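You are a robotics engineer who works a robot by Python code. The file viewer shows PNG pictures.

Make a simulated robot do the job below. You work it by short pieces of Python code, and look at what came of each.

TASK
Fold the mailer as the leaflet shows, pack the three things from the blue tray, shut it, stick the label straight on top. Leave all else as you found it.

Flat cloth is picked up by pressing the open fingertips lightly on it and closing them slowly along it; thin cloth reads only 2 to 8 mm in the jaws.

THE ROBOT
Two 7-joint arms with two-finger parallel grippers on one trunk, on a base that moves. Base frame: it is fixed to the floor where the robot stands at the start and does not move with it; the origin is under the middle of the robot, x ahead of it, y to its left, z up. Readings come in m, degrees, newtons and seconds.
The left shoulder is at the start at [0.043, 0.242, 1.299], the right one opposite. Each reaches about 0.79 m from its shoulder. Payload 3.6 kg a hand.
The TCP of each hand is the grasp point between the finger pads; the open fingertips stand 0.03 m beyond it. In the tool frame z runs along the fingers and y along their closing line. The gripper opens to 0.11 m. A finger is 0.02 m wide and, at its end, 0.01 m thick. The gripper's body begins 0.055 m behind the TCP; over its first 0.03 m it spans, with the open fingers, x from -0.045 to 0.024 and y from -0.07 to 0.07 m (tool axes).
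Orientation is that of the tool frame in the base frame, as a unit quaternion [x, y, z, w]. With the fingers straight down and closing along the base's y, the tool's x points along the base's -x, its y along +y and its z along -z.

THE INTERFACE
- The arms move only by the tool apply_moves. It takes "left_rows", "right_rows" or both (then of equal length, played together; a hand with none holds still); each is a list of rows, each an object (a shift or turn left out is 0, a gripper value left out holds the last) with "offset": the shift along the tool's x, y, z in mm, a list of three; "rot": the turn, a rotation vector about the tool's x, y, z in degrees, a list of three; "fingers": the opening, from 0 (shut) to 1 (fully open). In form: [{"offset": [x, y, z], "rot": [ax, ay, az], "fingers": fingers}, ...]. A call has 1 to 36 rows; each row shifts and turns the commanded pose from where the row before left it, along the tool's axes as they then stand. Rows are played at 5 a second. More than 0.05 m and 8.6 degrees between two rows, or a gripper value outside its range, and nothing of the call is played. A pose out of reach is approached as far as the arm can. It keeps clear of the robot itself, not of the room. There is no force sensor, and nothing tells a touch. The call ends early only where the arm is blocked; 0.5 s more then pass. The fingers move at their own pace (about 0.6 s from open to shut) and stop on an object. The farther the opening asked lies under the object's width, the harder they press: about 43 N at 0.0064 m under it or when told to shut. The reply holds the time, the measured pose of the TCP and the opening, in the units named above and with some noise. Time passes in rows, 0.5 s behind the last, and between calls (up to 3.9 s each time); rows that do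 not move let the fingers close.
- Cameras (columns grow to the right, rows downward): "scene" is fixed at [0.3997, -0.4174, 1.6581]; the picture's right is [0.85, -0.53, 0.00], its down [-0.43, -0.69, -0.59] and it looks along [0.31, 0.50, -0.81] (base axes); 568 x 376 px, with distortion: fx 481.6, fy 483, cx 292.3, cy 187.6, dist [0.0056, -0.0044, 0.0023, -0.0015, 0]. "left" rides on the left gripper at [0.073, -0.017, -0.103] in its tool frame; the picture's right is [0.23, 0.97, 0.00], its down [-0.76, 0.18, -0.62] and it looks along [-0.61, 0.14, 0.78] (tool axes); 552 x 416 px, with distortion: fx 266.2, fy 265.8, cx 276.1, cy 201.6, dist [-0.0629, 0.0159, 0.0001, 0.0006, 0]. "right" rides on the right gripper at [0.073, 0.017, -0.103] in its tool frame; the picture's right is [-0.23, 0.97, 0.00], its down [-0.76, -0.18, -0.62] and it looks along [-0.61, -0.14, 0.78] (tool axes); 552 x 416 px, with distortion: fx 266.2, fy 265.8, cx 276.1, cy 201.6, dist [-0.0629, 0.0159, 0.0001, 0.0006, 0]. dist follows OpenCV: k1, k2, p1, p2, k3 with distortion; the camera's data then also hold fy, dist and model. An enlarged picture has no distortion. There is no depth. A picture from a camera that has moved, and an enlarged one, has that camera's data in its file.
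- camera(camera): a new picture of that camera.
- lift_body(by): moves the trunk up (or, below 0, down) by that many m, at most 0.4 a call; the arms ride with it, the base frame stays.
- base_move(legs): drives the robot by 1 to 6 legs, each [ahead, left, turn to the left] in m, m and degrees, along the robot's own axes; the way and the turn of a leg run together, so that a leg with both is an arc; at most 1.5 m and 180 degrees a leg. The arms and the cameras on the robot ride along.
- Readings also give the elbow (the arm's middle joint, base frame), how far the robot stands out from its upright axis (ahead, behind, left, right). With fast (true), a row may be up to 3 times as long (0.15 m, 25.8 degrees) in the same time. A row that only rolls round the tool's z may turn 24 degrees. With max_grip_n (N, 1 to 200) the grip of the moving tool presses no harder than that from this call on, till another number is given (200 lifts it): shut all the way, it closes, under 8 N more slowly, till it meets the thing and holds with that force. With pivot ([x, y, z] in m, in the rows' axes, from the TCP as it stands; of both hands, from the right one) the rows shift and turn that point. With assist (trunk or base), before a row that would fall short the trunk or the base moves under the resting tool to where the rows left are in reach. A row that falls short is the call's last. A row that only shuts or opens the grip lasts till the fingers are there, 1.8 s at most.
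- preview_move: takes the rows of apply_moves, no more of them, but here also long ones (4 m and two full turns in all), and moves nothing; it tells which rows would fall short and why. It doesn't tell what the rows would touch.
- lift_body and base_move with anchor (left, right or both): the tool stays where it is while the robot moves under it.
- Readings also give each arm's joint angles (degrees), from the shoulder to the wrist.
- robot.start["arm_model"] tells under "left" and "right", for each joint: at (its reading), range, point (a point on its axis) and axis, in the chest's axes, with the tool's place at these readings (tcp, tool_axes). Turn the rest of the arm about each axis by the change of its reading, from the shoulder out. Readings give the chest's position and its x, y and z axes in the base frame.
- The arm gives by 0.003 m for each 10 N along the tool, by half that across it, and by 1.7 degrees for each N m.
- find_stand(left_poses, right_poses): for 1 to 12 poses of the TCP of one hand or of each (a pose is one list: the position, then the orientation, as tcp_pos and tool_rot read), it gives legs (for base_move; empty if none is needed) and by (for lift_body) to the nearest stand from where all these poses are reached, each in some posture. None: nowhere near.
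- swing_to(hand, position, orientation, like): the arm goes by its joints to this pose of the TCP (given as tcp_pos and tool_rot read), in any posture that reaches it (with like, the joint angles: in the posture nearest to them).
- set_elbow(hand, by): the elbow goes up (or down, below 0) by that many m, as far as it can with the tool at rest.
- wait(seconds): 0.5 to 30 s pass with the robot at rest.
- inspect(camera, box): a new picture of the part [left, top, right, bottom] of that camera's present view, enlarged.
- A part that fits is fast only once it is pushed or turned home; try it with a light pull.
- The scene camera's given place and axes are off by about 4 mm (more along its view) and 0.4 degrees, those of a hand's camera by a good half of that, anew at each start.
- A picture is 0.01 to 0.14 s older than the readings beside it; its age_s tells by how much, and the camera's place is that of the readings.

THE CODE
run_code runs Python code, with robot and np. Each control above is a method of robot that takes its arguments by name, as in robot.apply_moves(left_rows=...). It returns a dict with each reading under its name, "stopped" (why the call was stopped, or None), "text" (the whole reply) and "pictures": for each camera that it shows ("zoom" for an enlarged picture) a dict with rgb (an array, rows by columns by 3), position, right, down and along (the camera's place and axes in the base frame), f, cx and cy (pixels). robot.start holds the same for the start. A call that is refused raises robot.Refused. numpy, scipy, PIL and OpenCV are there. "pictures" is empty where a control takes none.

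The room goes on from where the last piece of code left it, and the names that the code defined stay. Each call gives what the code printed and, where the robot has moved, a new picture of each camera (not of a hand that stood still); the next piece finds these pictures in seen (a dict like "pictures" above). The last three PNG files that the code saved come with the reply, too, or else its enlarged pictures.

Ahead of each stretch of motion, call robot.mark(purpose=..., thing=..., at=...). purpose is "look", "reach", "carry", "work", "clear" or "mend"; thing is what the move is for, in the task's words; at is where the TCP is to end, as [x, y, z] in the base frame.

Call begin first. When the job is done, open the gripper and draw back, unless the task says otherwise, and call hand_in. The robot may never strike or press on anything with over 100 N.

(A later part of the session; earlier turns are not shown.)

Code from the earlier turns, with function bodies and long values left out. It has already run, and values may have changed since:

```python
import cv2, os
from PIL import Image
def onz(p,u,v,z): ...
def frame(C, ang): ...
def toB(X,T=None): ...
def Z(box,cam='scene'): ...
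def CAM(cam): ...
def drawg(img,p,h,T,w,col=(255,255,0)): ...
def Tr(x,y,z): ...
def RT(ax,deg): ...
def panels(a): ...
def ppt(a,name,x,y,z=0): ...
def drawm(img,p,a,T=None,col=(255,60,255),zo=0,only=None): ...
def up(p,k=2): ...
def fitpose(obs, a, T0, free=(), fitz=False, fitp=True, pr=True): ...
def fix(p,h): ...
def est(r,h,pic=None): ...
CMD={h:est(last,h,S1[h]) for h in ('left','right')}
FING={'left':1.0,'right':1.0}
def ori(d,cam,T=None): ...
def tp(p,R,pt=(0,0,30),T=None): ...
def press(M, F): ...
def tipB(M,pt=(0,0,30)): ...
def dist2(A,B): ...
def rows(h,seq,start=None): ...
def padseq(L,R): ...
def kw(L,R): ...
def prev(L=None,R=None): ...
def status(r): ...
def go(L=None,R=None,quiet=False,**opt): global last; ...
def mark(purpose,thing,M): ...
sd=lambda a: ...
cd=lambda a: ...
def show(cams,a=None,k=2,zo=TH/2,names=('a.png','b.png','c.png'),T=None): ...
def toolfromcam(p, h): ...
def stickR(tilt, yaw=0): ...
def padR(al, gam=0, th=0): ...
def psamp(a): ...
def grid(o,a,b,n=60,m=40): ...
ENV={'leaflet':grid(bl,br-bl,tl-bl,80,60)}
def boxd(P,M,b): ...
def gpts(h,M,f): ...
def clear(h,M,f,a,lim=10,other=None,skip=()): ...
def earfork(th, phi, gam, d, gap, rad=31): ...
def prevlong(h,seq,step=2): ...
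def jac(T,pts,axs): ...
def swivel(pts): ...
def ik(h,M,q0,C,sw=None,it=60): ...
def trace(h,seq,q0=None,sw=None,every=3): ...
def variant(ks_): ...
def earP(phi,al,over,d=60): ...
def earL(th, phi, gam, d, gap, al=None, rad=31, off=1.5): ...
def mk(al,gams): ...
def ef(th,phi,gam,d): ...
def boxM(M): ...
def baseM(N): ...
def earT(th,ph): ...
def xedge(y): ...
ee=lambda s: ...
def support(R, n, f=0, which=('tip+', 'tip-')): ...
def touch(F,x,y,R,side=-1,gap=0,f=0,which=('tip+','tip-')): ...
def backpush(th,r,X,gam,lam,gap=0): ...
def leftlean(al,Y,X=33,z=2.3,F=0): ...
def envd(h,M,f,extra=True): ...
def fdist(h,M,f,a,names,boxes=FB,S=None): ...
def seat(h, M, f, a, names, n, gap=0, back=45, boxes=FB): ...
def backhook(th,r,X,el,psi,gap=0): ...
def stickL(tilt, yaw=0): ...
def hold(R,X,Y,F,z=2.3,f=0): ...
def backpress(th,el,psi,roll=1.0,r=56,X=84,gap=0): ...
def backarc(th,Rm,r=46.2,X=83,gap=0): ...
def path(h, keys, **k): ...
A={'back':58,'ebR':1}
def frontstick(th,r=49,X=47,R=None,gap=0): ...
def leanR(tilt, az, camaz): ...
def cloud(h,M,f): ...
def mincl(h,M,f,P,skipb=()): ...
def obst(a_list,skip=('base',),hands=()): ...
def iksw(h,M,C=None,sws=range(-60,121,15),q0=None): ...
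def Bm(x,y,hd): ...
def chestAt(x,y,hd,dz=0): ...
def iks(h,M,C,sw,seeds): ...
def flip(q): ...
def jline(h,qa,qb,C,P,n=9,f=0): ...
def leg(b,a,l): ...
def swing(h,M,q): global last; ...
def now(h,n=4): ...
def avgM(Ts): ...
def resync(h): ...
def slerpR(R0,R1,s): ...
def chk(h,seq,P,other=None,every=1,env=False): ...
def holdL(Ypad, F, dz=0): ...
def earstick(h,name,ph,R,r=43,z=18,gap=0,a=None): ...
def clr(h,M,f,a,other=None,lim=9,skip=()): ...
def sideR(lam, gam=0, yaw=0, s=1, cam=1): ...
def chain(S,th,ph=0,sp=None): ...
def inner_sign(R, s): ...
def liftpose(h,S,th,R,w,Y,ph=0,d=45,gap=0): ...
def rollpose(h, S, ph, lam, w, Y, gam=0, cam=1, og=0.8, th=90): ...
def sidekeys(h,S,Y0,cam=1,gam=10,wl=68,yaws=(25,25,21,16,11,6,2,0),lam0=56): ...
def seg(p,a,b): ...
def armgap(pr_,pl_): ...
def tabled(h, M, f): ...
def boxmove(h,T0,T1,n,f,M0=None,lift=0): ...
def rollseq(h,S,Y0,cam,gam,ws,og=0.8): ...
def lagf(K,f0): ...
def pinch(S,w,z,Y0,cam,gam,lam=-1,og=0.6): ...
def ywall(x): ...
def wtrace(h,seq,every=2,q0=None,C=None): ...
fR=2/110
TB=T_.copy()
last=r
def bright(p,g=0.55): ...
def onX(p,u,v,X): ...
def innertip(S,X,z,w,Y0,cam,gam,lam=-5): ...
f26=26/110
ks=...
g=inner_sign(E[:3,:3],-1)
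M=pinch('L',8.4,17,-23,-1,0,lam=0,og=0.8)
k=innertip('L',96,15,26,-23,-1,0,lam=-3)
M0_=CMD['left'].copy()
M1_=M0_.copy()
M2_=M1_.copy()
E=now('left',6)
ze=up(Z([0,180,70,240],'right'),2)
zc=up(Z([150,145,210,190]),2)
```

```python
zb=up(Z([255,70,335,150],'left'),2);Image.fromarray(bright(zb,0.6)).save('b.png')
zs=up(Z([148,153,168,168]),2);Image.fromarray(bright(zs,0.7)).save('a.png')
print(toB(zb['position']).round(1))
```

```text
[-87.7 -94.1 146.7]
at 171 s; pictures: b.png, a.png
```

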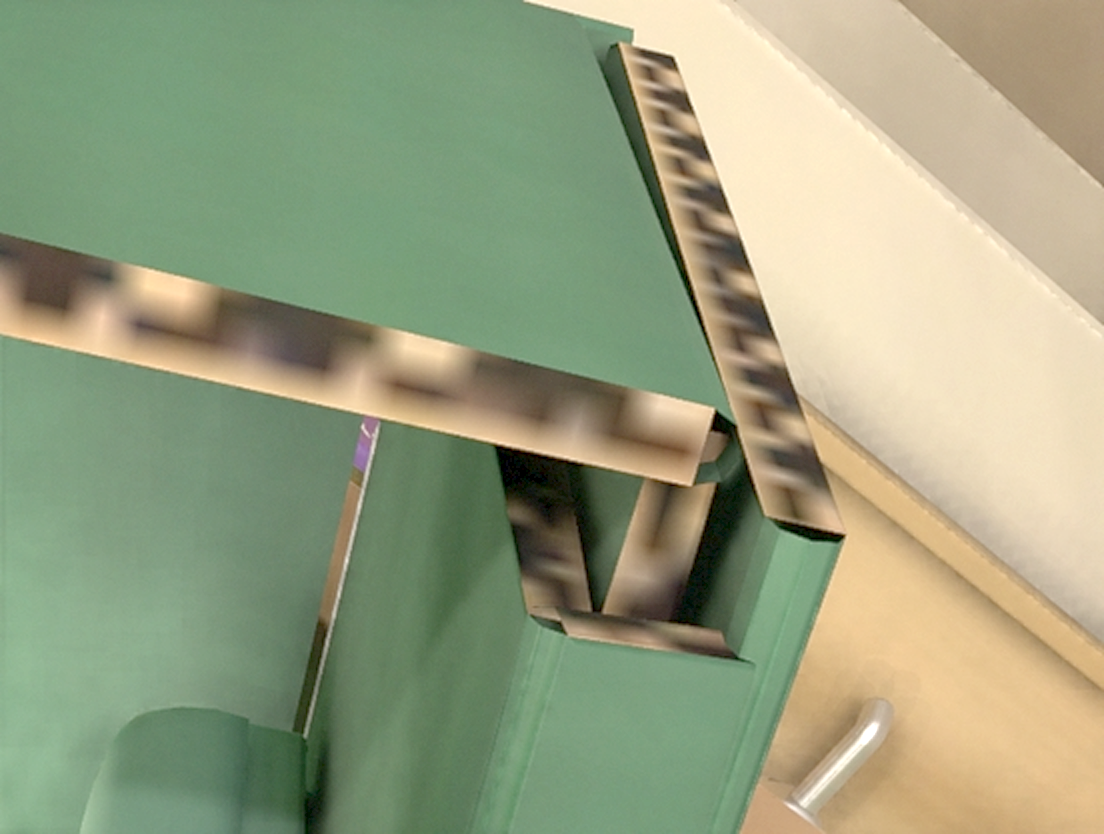

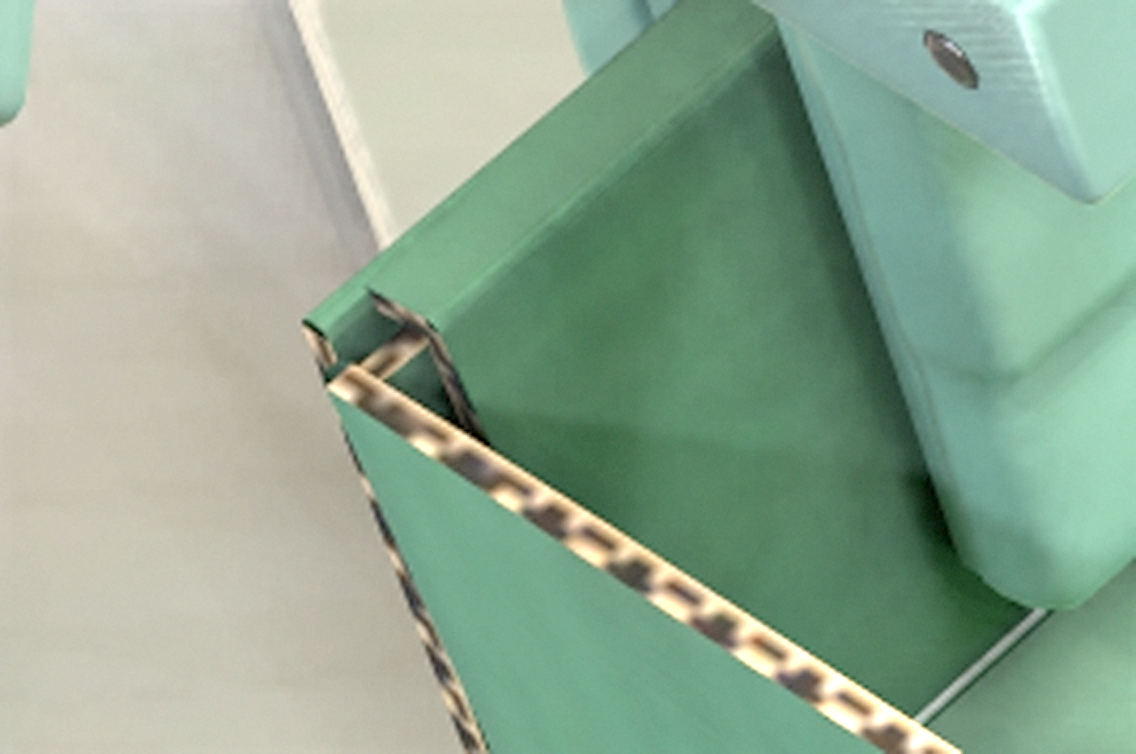

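```python
M3_=CMD['left'].copy();M3_[2,3]-=0.0035
r=go(path('left',[(M3_,2/110,2)]),max_grip_n=10)
ze=up(Z([0,180,70,240],'right'),2);Image.fromarray(bright(ze,0.6)).save('a.png')
print(tipB(now('left',6)).round(1))
M4_=CMD['left'].copy();M4_[:3,3]+=TB[:3,:3]@np.array([0.0015,0,0.008])
mark('clear','left side wall',M4_)
r=go([(CMD['left'].copy(),14/110),(M4_,26/110)],max_grip_n=200)
ze=up(Z([0,180,70,240],'right'),2);Image.fromarray(bright(ze,0.6)).save('b.png')
zc=up(Z([150,145,210,190]),2);Image.fromarray(bright(zc,0.7)).save('c.png')
```

```text
left tip [-105.8  -22.3   10.3] aim [-106.8  -23.     5.5] drot [ 0.3 -0.2 -0.2] w 0.0097 elbow [0.3036, 0.4682, 1.0316] q [67.0, 33.1, -65.0, 96.0, 105.1, -120.8, 107.0]
right tip [104.7 -34.3  16.9] aim [105.4 -33.6  10. ] drot [-0.3 -0.  -0.2] w 0.0084 elbow [0.5017, -0.1868, 1.1571] q [98.8, 14.0, -108.7, 84.2, 108.2, -80.5, -95.5]
t 172.3 stopped None chest [0.1237, 0.0341, 1.172] out [0.617, 0.326, 0.465, 0.362]
[-105.8  -21.4    9.3]
left tip [-105.   -24.2   13.5] aim [-105.2  -23.    13.5] drot [ 0.4 -0.3 -0.2] w 0.0256 elbow [0.3043, 0.468, 1.0336] q [67.5, 33.3, -65.2, 96.6, 105.8, -121.0, 107.7]
right tip [104.9 -34.4  16.8] aim [105.4 -33.6  10. ] drot [-0.3  0.  -0.3] w 0.0084 elbow [0.5047, -0.1878, 1.1569] q [98.8, 14.2, -108.7, 84.4, 108.2, -80.4, -95.4]
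t 173.7 stopped None chest [0.124, 0.0347, 1.172] out [0.617, 0.326, 0.466, 0.362]
at 174 s; pictures: scene, left, a.png, b.png, c.png
```

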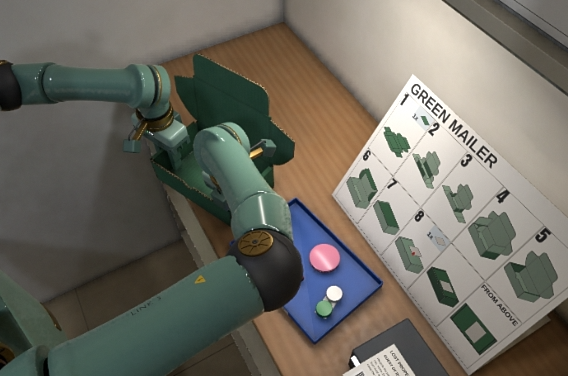

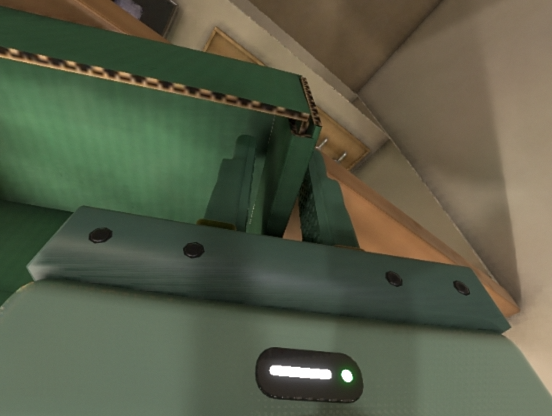

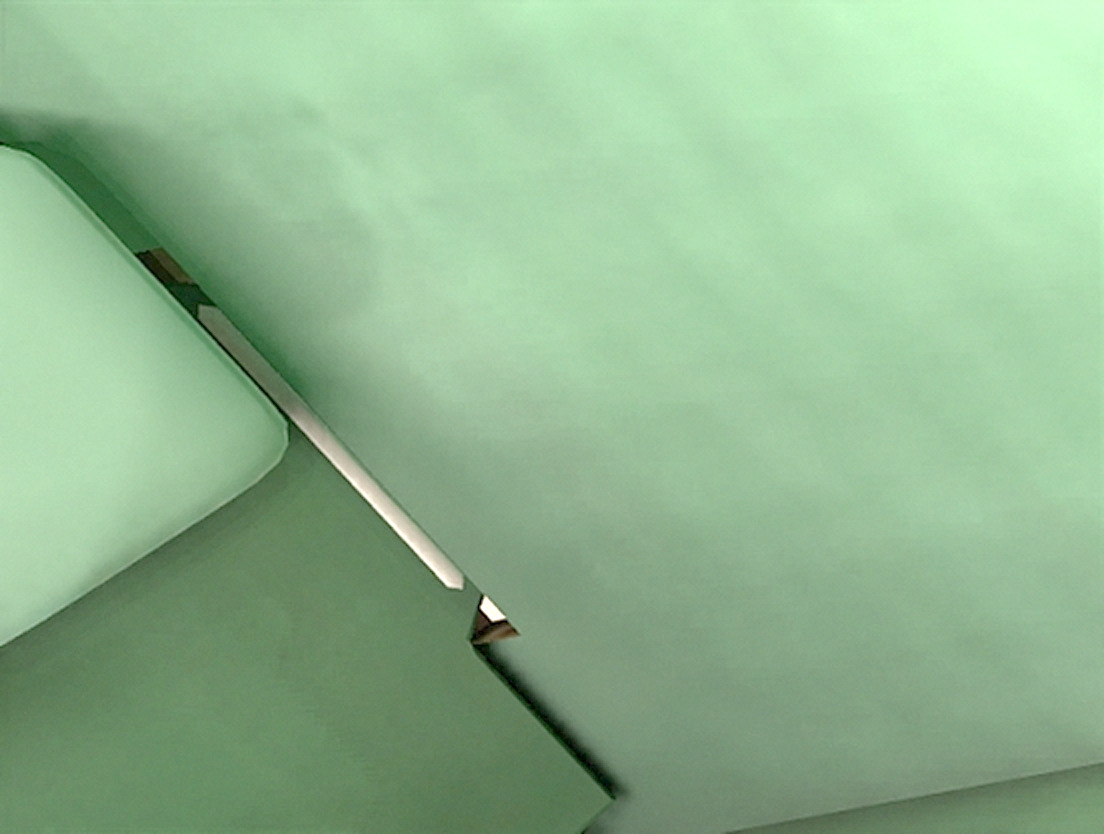

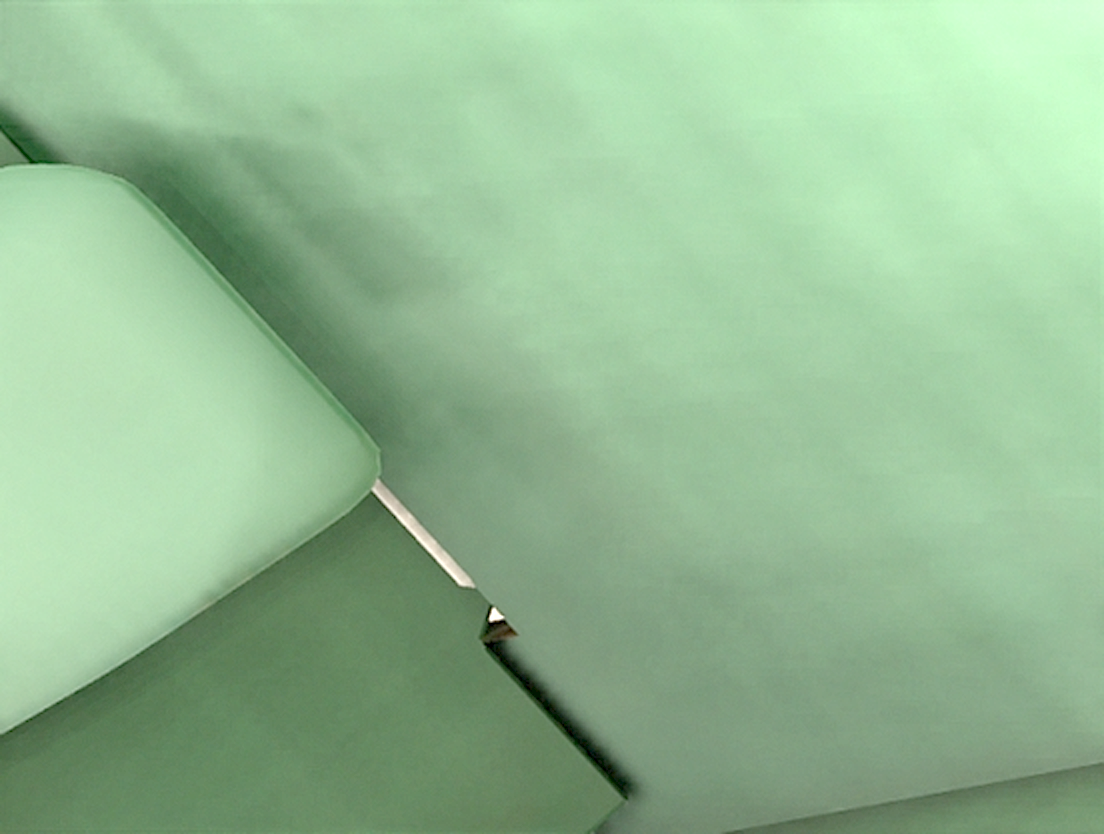

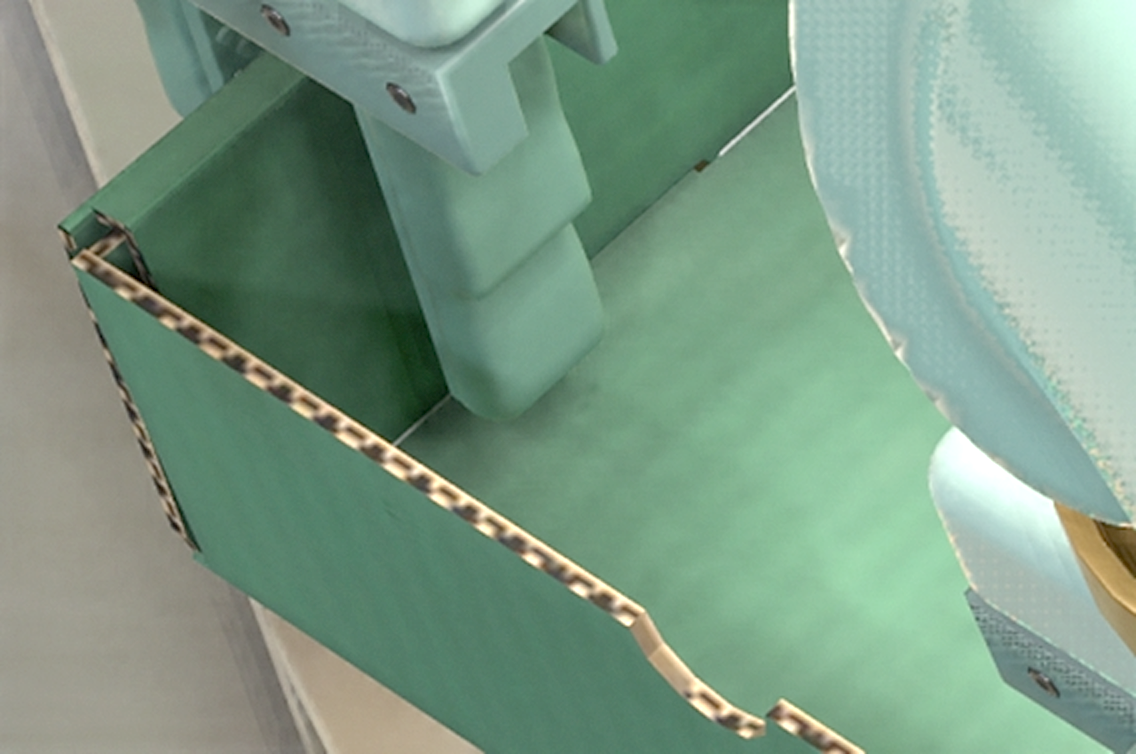

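```python
A.update(chain('L',90,180));A.update(ebL=90,efL=90)
TB2=TB.copy();TB2[:3,3]-=TB2[:3,0]*0.0015;P3=frame([0.615,0.192,0.8303],6)
resync('left');ERn=now('right',6);print(tipB(CMD['left']).round(1),tipB(ERn).round(1),tipB(CMD['right']).round(1))
bb=np.array(last['robot x, y, heading']);b2=leg(bb,0.13,0.01);dB=np.r_[b2[:2]-bb[:2],0];print(bb,b2)
TB=P3.copy();RWL=leanR(48,190,280);MWL=tp([-168,20,108],RWL);MWL0=MWL.copy();MWL0[:3,3]-=dB
TB=TB2.copy();print('pre',tipB(MWL0).round())
up1=CMD['left'].copy();up1[2,3]+=0.068
Ls=path('left',[(up1,f26,3),(MWL0,0)],w=7)
MR0=CMD['right'].copy();MR0[2,3]+=0.0072
Rs=[(MR0,fR)]*3+boxmove('right',TB2,P3,7,fR,M0=MR0,lift=0.5);Ls,Rs=padseq(Ls,Rs)
for i,((Ml,fl),(Mr,fr)) in enumerate(zip(Ls,Rs)):
    TB=Mr@np.linalg.inv(np.linalg.inv(TB2)@MR0);P=obst([A],skip=())
    print(i,mincl('left',Ml,fl,P),'box-tray',round(np.linalg.norm(P[::7,None,:]-ENV['tray'][None],axis=2).min()*1000),'R',min(envd('right',Mr,0.22).values()))
TB=TB2.copy()
qL=wtrace('left',Ls,every=3);qR=wtrace('right',Rs,every=5)
Cn=chestAt(*b2);print('after base');wtrace('left',[(MWL,0)],q0=qL,C=Cn);wtrace('right',[Rs[-1]],q0=qR,C=Cn)
```

```text
[-104.9  -23.    13.2] [104.8 -33.4  16. ] [105.4 -33.6  10. ]
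[ 0.0668  0.0211 11.2   ] [ 0.1924  0.0562 11.2   ]
pre [-155.  -43.  108.]
0 (8.8, 'tip+') box-tray 35 R 19
1 (8.8, 'tip+') box-tray 35 R 19
2 (15.8, 'tip+') box-tray 35 R 19
3 (18.9, 'tip+') box-tray 35 R 19
4 (25.0, 'tip+') box-tray 35 R 18
5 (31.0, 'tip+') box-tray 36 R 17
6 (37.2, 'tip+') box-tray 37 R 17
7 (44.1, 'tip+') box-tray 38 R 17
8 (53.8, 'tip+') box-tray 38 R 17
9 (66.1, 'tip+') box-tray 36 R 17
0 [  71.   34.  -66.   98.  111. -124.  111.] wall w/e/g [294.  99. 285.] elb [0.31 0.47 1.05]  
3 [  73.   38.  -61.  101.  118. -123.  109.] wall w/e/g [268.  82. 270.] elb [0.3  0.49 1.07]  
6 [  59.   47.  -43.  106.  119. -107.   88.] wall w/e/g [184.  52. 179.] elb [0.24 0.52 1.04]  
9 [ 41.  54. -26. 104. 130. -94.  63.] wall w/e/g [100.  37.  94.] elb [0.17 0.54 1.02]  
0 [  99.   14. -109.   85.  108.  -80.  -96.] wall w/e/g [472. 191. 467.] elb [ 0.5  -0.19  1.16]  
5 [ 100.   14. -110.   85.  108.  -80.  -88.] wall w/e/g [472. 192. 466.] elb [ 0.5  -0.19  1.16]  
9 [ 101.   14. -111.   86.  109.  -80.  -78.] wall w/e/g [474. 195. 469.] elb [ 0.5  -0.18  1.17]  
after base
0 [ 41.  54. -26. 104. 130. -94.  63.] wall w/e/g [61. -2. 55.] elb [0.3  0.57 1.02]  
0 [ 106.   18. -117.  117.   99.  -79.  -51.] wall w/e/g [474. 206. 469.] elb [ 0.63 -0.17  1.19]
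at 174 s; pictures: none, as the robot has not moved
```

```python
b2=leg(bb,0.13,-0.015);dB=np.r_[b2[:2]-bb[:2],0]
TB=P3.copy();RWL=leanR(42,192,282);MWL=tp([-160,18,108],RWL);MWL0=MWL.copy();MWL0[:3,3]-=dB
TB=TB2.copy();print('pre',tipB(MWL0).round())
Ls=path('left',[(up1,f26,3),(MWL0,0)],w=7)
Rs=[(MR0,fR)]*3+boxmove('right',TB2,P3,7,fR,M0=MR0,lift=0.5)
qL=wtrace('left',Ls,every=9);wtrace('left',[(MWL,0)],q0=qL,C=chestAt(*b2))
mark('carry','mailer',Rs[-1][0])
TB=P3.copy();r=go(Ls,Rs)
P=obst([A],skip=());print([mincl('left',np.block([[MWL0[:3,:3],(MWL0[:3,3]+dB*s)[:,None]],[np.zeros((1,3)),np.ones((1,1))]]),0,P) for s in (0,0.5,1)])
pp=show(['scene'],A)
```

```text
pre [-173.  -43.  108.]
0 [  71.   34.  -66.   98.  111. -124.  111.] wall w/e/g [294.  99. 285.] elb [0.31 0.47 1.05]  
8 [ 43.  57. -29. 106. 128. -95.  68.] wall w/e/g [101.  27.  94.] elb [0.17 0.55 1.03]  
0 [ 43.  57. -29. 106. 128. -95.  68.] wall w/e/g [86. 13. 80.] elb [0.3  0.56 1.03]  
left tip [-163.4 -111.6  106.7] aim [-163.2 -112.8  108. ] drot [-0.   0.4  0.2] w 0.0002 elbow [0.1684, 0.5519, 1.0325] q [43.1, 57.5, -28.8, 106.7, 127.3, -94.8, 67.7]
right tip [105.5 -33.8  18.6] aim [106.9 -33.6  17.2] drot [-0.2 -0.3 -0. ] w 0.0084 elbow [0.5022, -0.1835, 1.1668] q [100.9, 13.3, -111.1, 86.0, 109.0, -80.8, -77.4]
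t 176.6 stopped None chest [0.1262, 0.0352, 1.1718] out [0.607, 0.326, 0.575, 0.358]
[(77.8, 'tip-'), (64.6, 'tip-'), (48.6, 'tip-')]
at 177 s; pictures: scene, right, left, a.png
```

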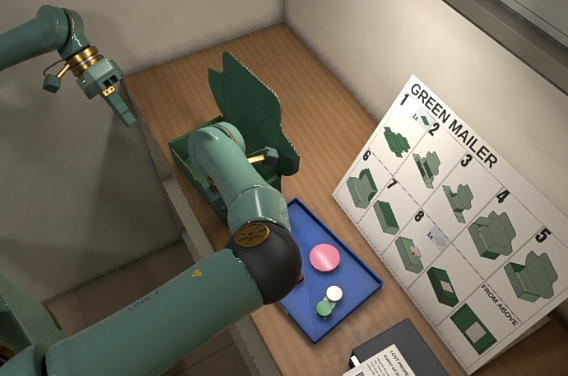

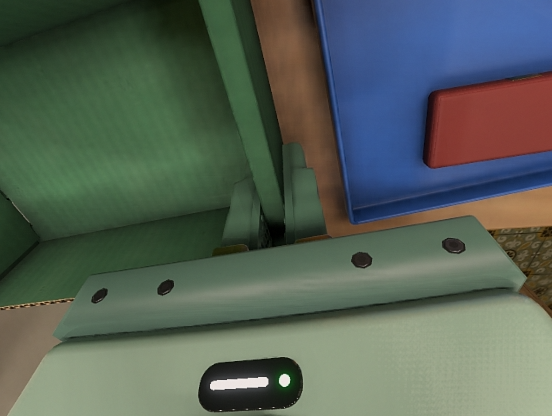

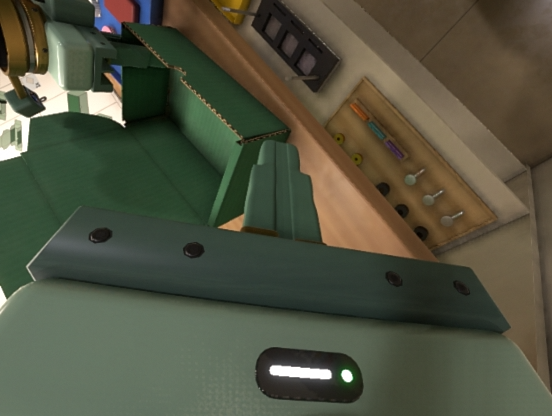

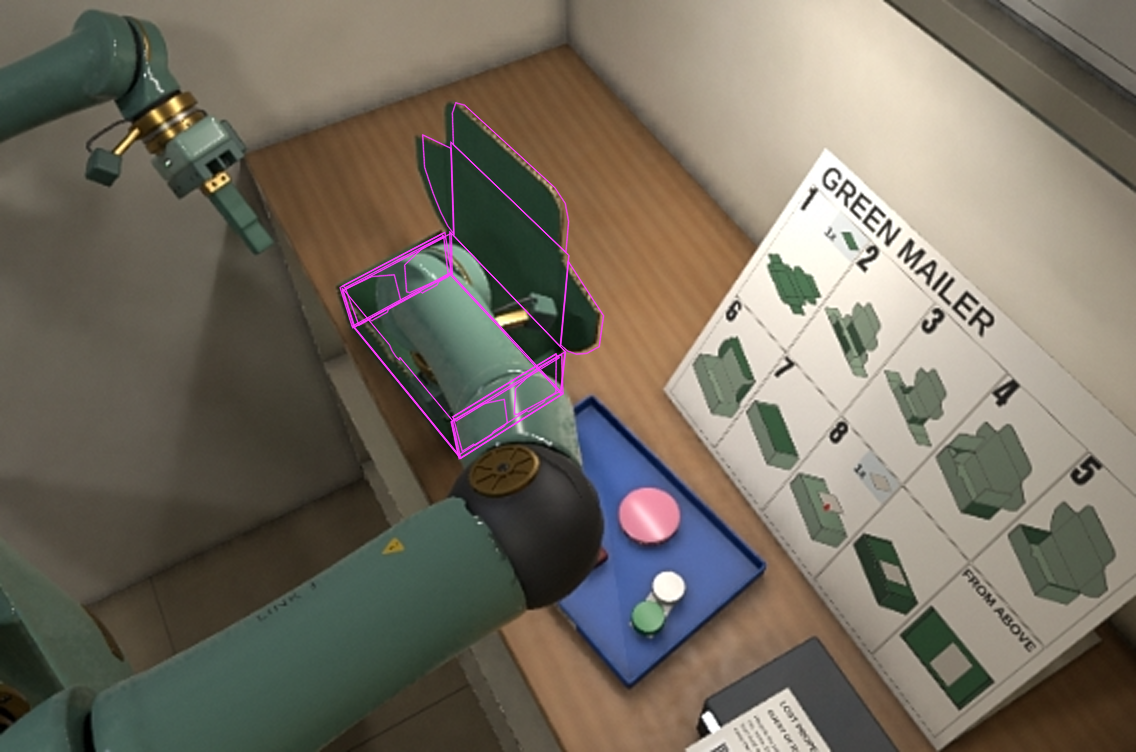

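```python
mark('reach','the things in the blue tray',MWL)
r=robot.set_elbow(hand='left',by=-0.07);last=r;print(r['left_elbow'],r['stopped'])
r=robot.base_move(legs=[[0.13,-0.015,0]],anchor='right');last=r;print(r['stopped'],r['robot x, y, heading'])
resync('left');resync('right');status(r)
pp=show(['scene','left'],A)
```

```text
[0.188, 0.4968, 0.9656] None
None [0.194, 0.0332, 11.3]
left tip [-160.6   15.1  106.9] aim [-159.7   15.3  107.2] drot [ 0.  0. -0.] w 0.0002 elbow [0.3135, 0.5056, 0.9645] q [34.6, 40.3, -7.7, 106.6, 127.4, -121.7, 81.7]
right tip [105.7 -37.1  18.3] aim [105.6 -36.9  18. ] drot [-0.1 -0.  -0.1] w 0.0084 elbow [0.6289, -0.1702, 1.1918] q [105.4, 12.9, -116.2, 113.5, 101.2, -79.4, -49.4]
t 180.8 stopped None chest [0.2526, 0.045, 1.1738] out [0.511, 0.307, 0.515, 0.353]
at 181 s; pictures: scene, right, left, a.png, b.png
```

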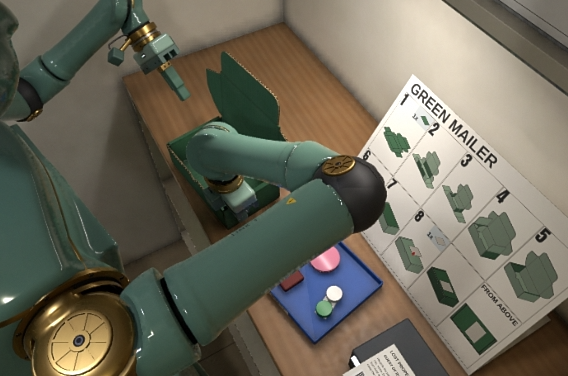

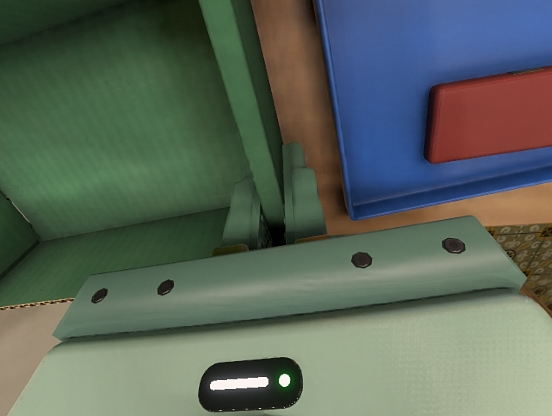

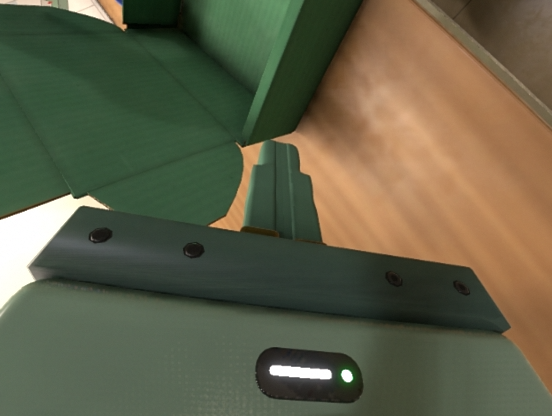

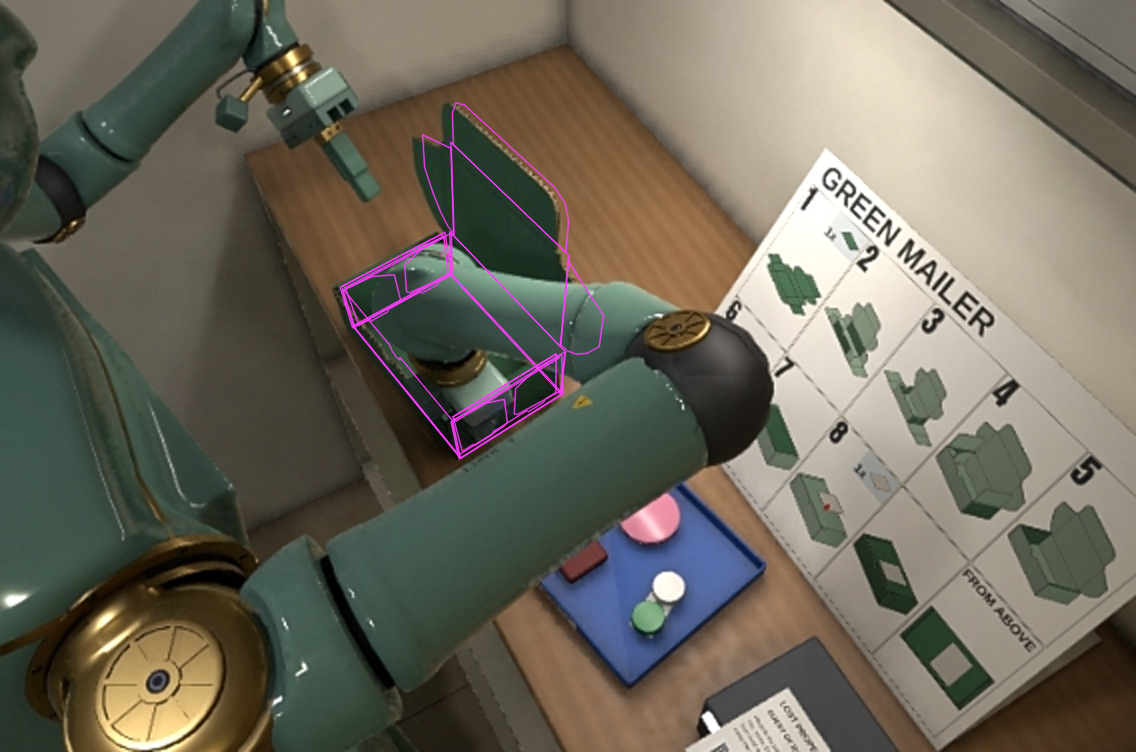

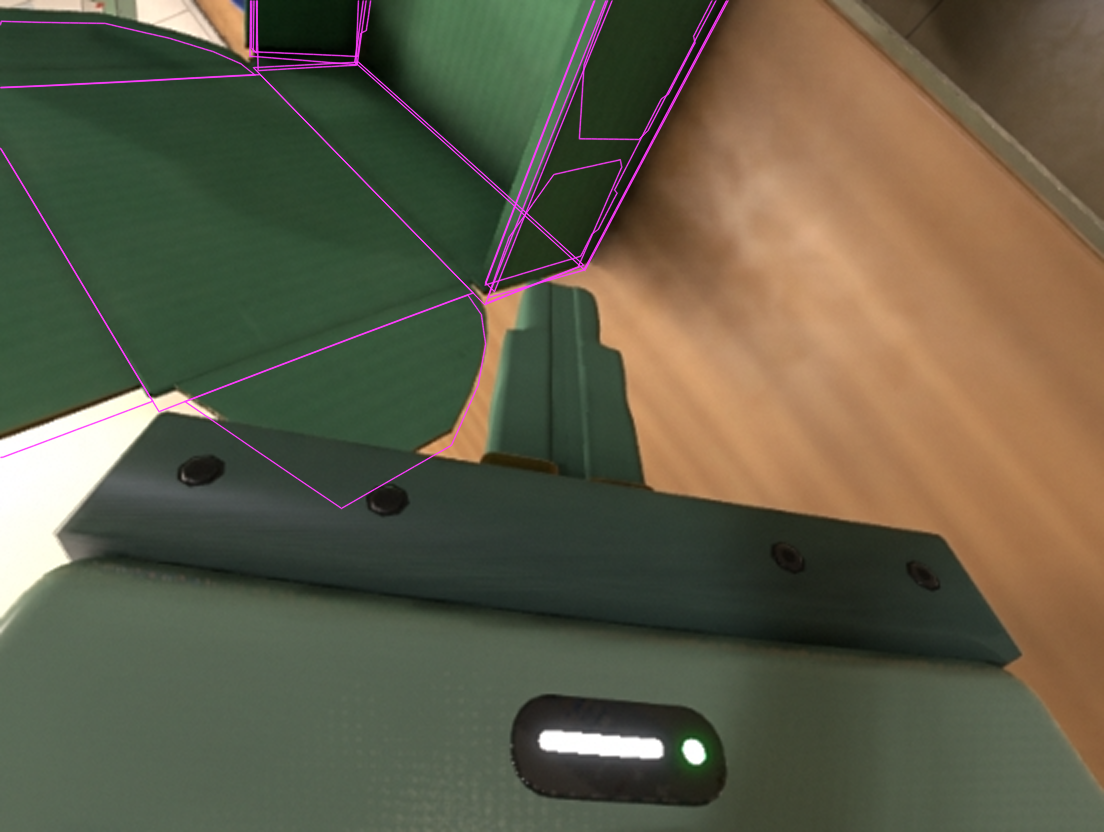

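```python
pics=show(['scene','left','right'],A)
```

```text
at 181 s; pictures: a.png, b.png, c.png
```

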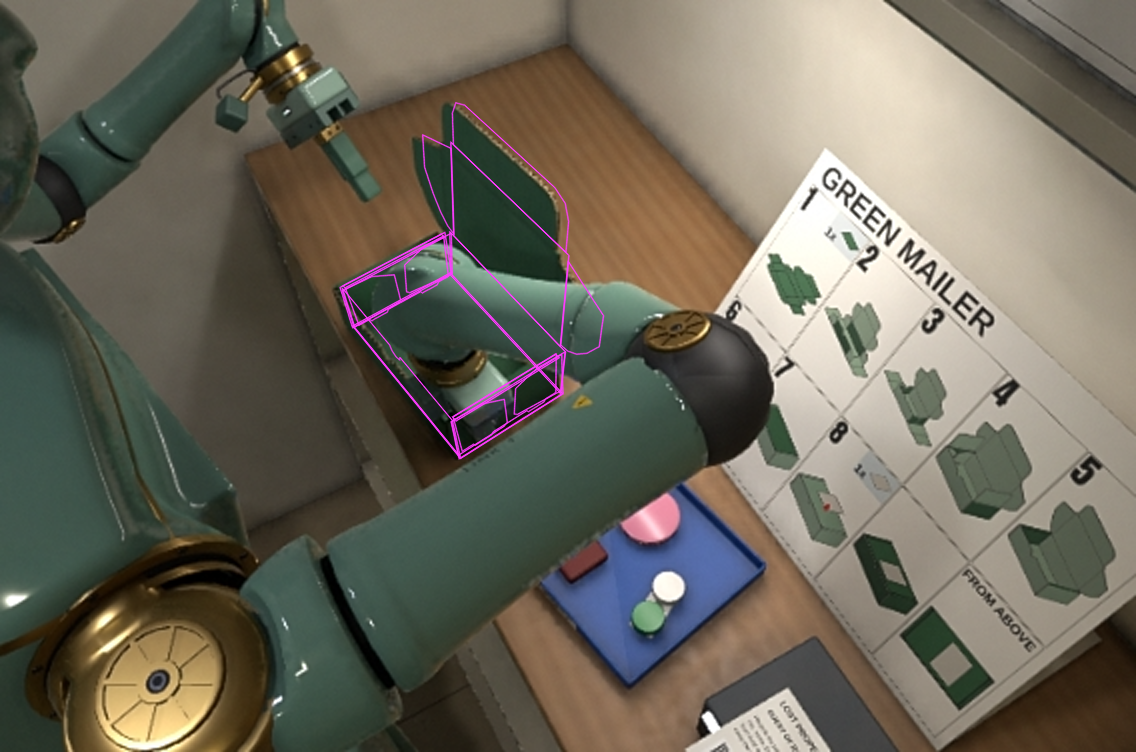

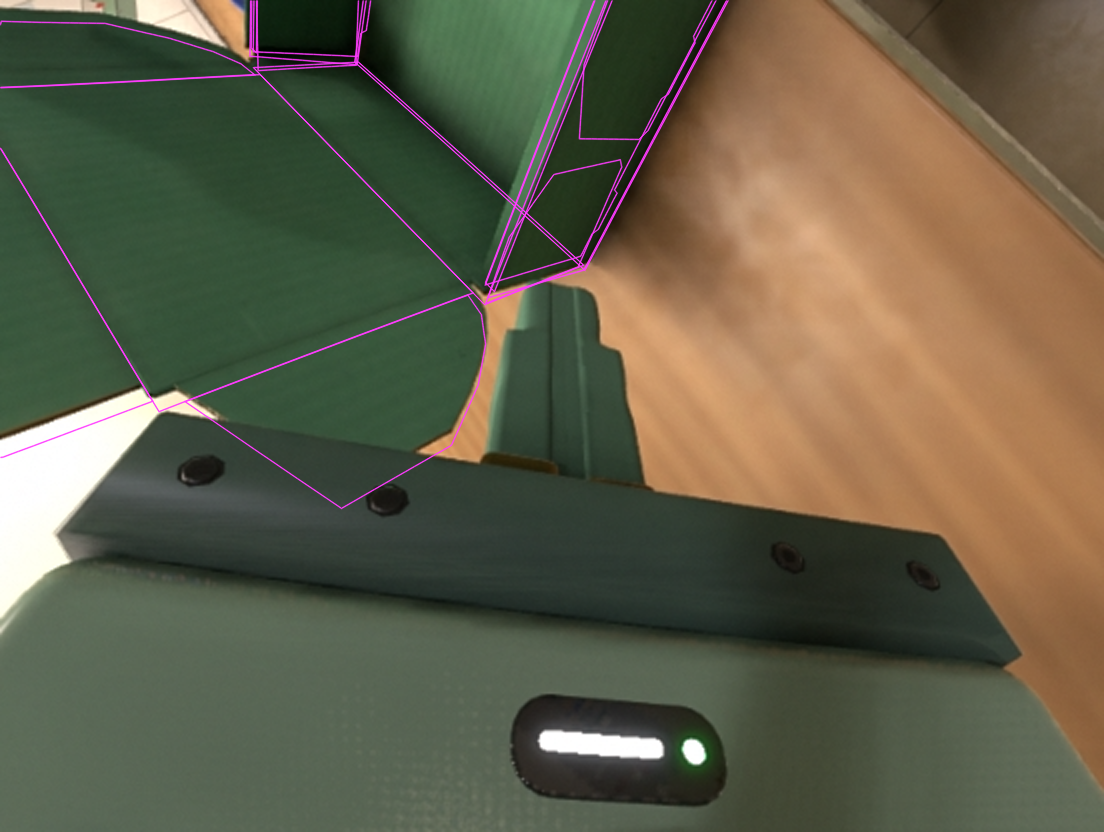

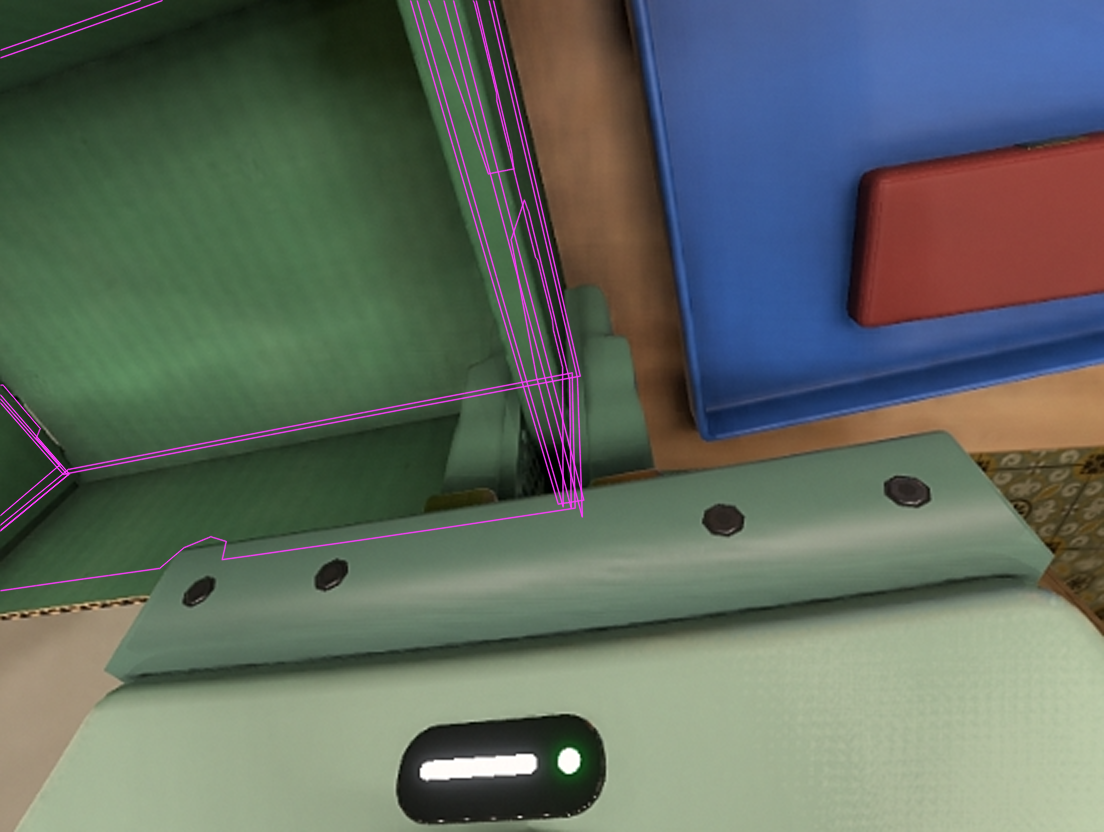

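```python
pl=CAM('left');pr=CAM('right');ps=CAM('scene')
z1=Z([150,0,220,52],'left')
from PIL import Image
Image.fromarray(bright(z1)['rgb'] if isinstance(bright(z1),dict) else bright(z1)).save('a.png')
b=bright(up(pr,2));Image.fromarray(b['rgb'] if isinstance(b,dict) else b).save('b.png')
b=bright(up(pl,2));Image.fromarray(b['rgb'] if isinstance(b,dict) else b).save('c.png')
```

```text
at 181 s; pictures: a.png, b.png, c.png
```

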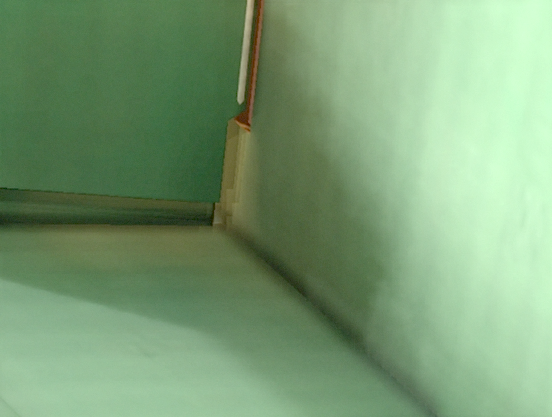

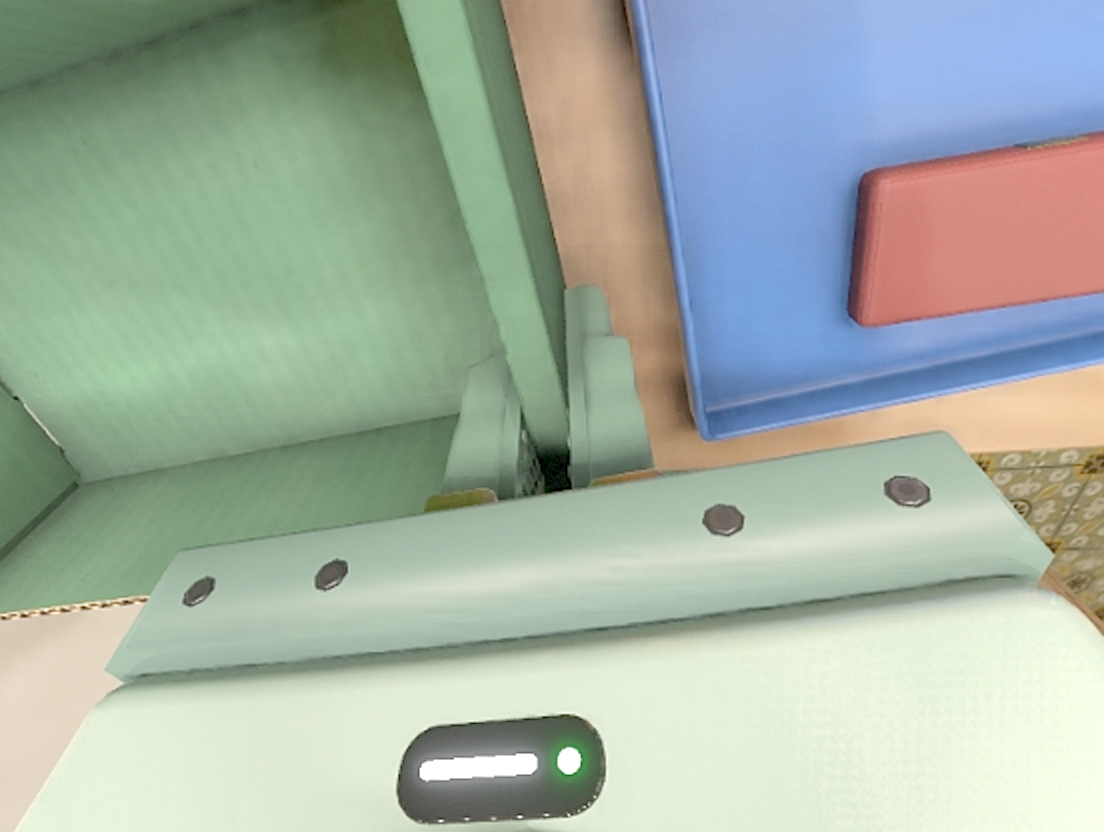

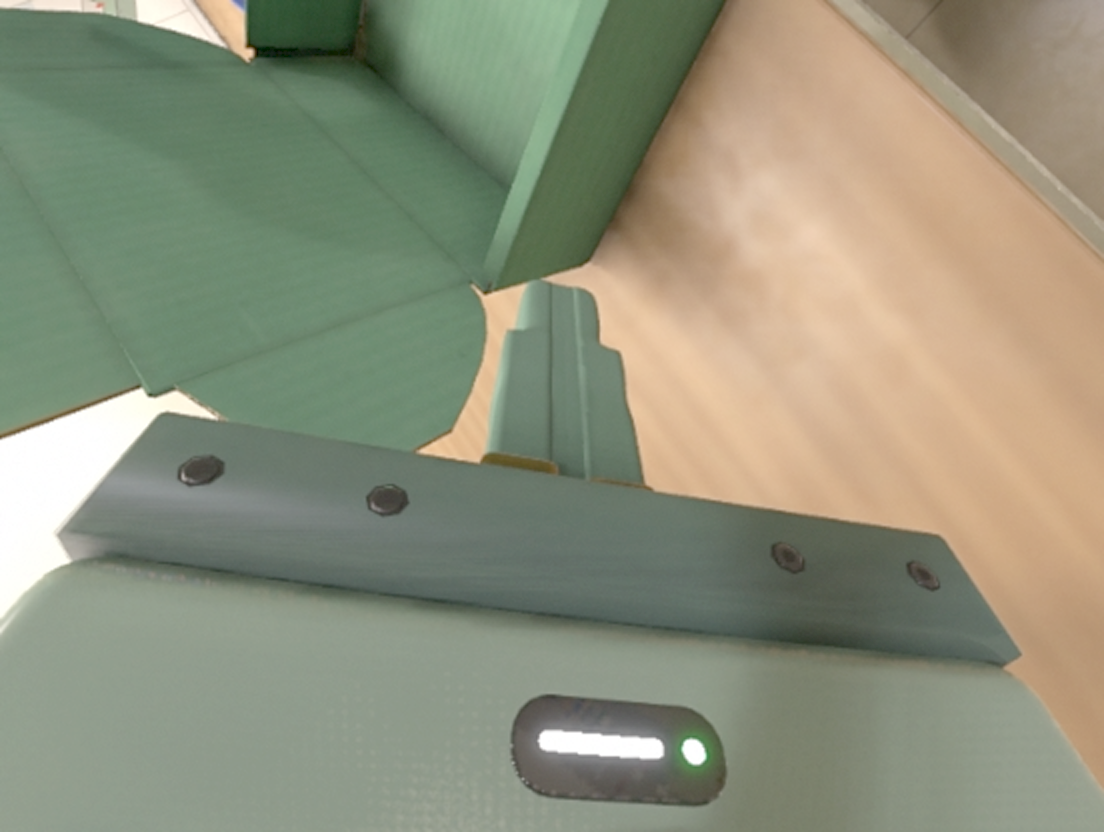

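```python
def sv(p,n,g=0.55):
    b=bright(p,g);Image.fromarray(b['rgb'] if isinstance(b,dict) else b).save(n)
z1=Z([160,0,200,30],'left');sv(z1,'a.png')
z2=Z([0,180,70,240],'right');sv(z2,'b.png')
```

```text
at 181 s; pictures: a.png, b.png
```

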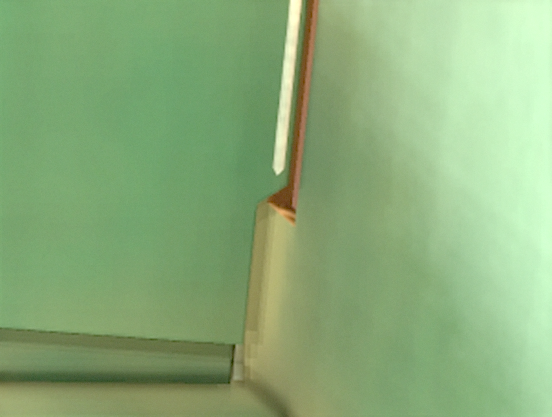

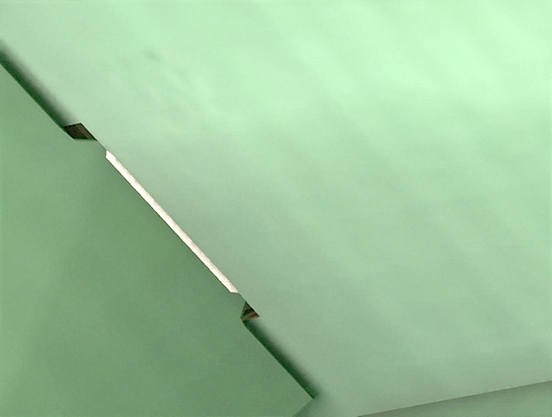

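```python
pl2=up(pl,2);pr2=up(pr,2);ps2=up(ps,2)
obs=[(pl2,150,393,'lid',-97,124.5,0),(pl2,472,283,'lid',-97,0,0),(pl2,592,263,'oL',0,65,-1.15),(pl2,487,292,'oL',-68,65,0),(pr2,79,484,'base',-100.3,-62.85,1.15),(pl2,250,56,'oR',68,65,0)]
T1,a1=fitpose(obs,A,TB,free=['back','lid'])
M0=CMD['right'].copy();print(toB(M0[:3,3]+M0[:3,2]*0.03,T1), toB(M0[:3,3]+M0[:3,2]*0.03))
def sh(M,d,T=None):
    T=TB if T is None else T
    M=M.copy();M[:3,3]+=T[:3,:3]@np.array(d,float)/1000;return M
f=FING['right']
S=[(sh(M0,[0.6,0,0]),f),(sh(M0,[1.0,0,-2.5]),f),(sh(M0,[1.0,0,-5]),f),(sh(M0,[1.0,0,-7.5]),f)]
mark('work','mailer: right tabs into their slots',S[-1][0])
go(R=S,max_grip_n=7)
z1=Z([160,0,200,30],'left');sv(z1,'a.png')
```

```text
d [-2.58 -0.84  0.98 -0.  ] C [0.6124 0.1912 0.8303] ang 6.98 {'back': np.float64(85.2), 'lid': np.float64(1.2)} res [ 0.8 -0.3  2.   0.5 -0.5  1.5  1.8  0.1  2.3 -2.9 -1.5 -1.3]
[104.4024 -35.999   17.9544] [105.5616 -36.8685  17.9544]
left tip [-160.3   14.8  106.4] aim [-159.7   15.3  107.2] drot [-0.  0.  0.] w 0.0002 elbow [0.3122, 0.5042, 0.9633] q [34.5, 40.3, -7.7, 106.5, 127.4, -121.7, 81.7]
right tip [105.6 -37.1  14.8] aim [106.6 -36.9  10.5] drot [ 0.   0.2 -0.1] w 0.0092 elbow [0.6315, -0.1721, 1.1873] q [104.9, 12.9, -116.4, 113.4, 100.2, -79.1, -49.1]
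t 182.1 stopped None chest [0.2524, 0.0446, 1.1738] out [0.511, 0.307, 0.514, 0.353]
at 182 s; pictures: scene, right, a.png
```

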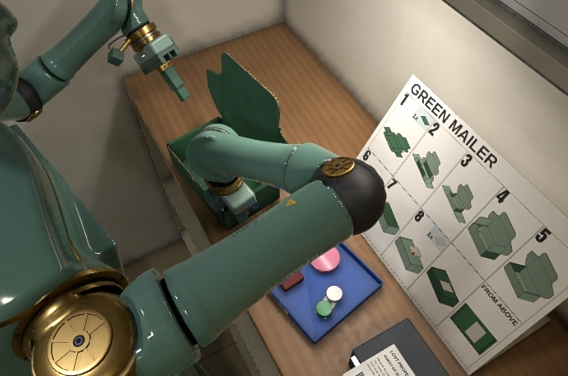

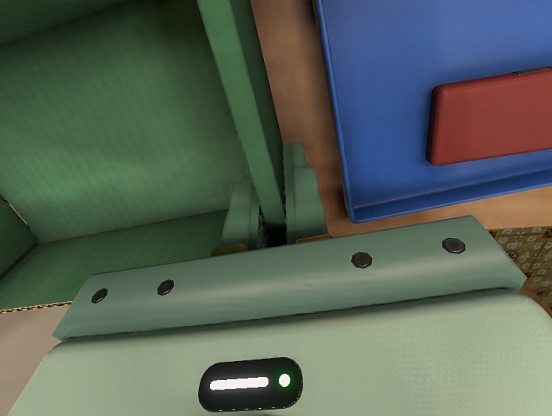

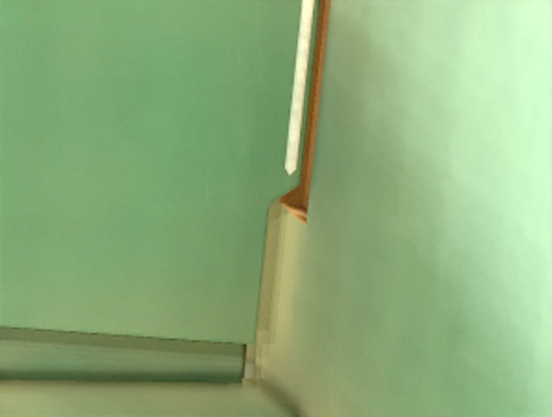

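```python
TB=T1;A.update({k:float(v) for k,v in a1.items()})
z1=Z([170,0,194,18],'left');sv(z1,'a.png',0.7)
z3=Z([160,0,200,30],'left')
print('cam',toB(z3['position']))
for nm,(u,v) in dict(slotnear=(307,222),slotnear2=(329,2),tabend=(299,185),tabend2=(318,2),tabroot=(281,200),wallbot=(270,205),wallbot2=(260,330),bead=(291,172)).items():
    print(nm,toB(onz(z3,u,v,0.8303+0.0023)).round(1),onX(z3,u,v,100.3))
Image.fromarray(cv2.resize(bright(z3,0.7)[120:300,200:400],None,fx=4,fy=4,interpolation=cv2.INTER_CUBIC)).save('b.png')
z2=Z([0,180,70,240],'right');sv(z2,'c.png')
print(last['text'])
```

```text
cam [-219.1208  -64.1772  218.3376]
slotnear [100.9  44.1   2.3] [100.3  43.9   2.7]
slotnear2 [101.1  26.4   2.3] [100.3  26.2   2.8]
tabend [102.7  41.8   2.3] [100.3  41.    3.9]
tabend2 [102.7  27.1   2.3] [100.3  26.4   3.9]
tabroot [105.3  44.1   2.3] [100.3  42.4   5.6]
wallbot [106.9  45.2   2.3] [100.3  43.    6.7]
wallbot2 [106.5  55.8   2.3] [100.3  53.5   6.4]
bead [104.2  41.3   2.3] [100.3  40.    4.9]
clock: 182.1
left_tcp_pos: [0.6068, 0.372, 0.9589]
left_tool_rot: [-0.15, 0.923, -0.351, 0.057]
left_width: 0.0002
left_joint angles: [34.5, 40.3, -7.7, 106.5, 127.4, -121.7, 81.7]
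left_elbow: [0.3122, 0.5042, 0.9633]
right_tcp_pos: [0.5853, 0.0827, 0.8746]
right_tool_rot: [0.997, 0.053, 0.06, -0.003]
right_width: 0.0092
right_joint angles: [104.9, 12.9, -116.4, 113.4, 100.2, -79.1, -49.1]
right_elbow: [0.6315, -0.1721, 1.1873]
right joints allow a turn about the tool's z of: [230.0, -120.0]
trunk travel left (down, up): [-0.287, 0.476]
robot x, y, heading: [0.1938, 0.0331, 11.3]
stands out: [0.511, 0.307, 0.514, 0.353]
chest position: [0.2524, 0.0446, 1.1738]
chest axes: [[0.968, 0.1938, -0.1596], [-0.1963, 0.9806, 0.0001], [0.1565, 0.0312, 0.9872]]
at 182 s; pictures: a.png, b.png, c.png
```

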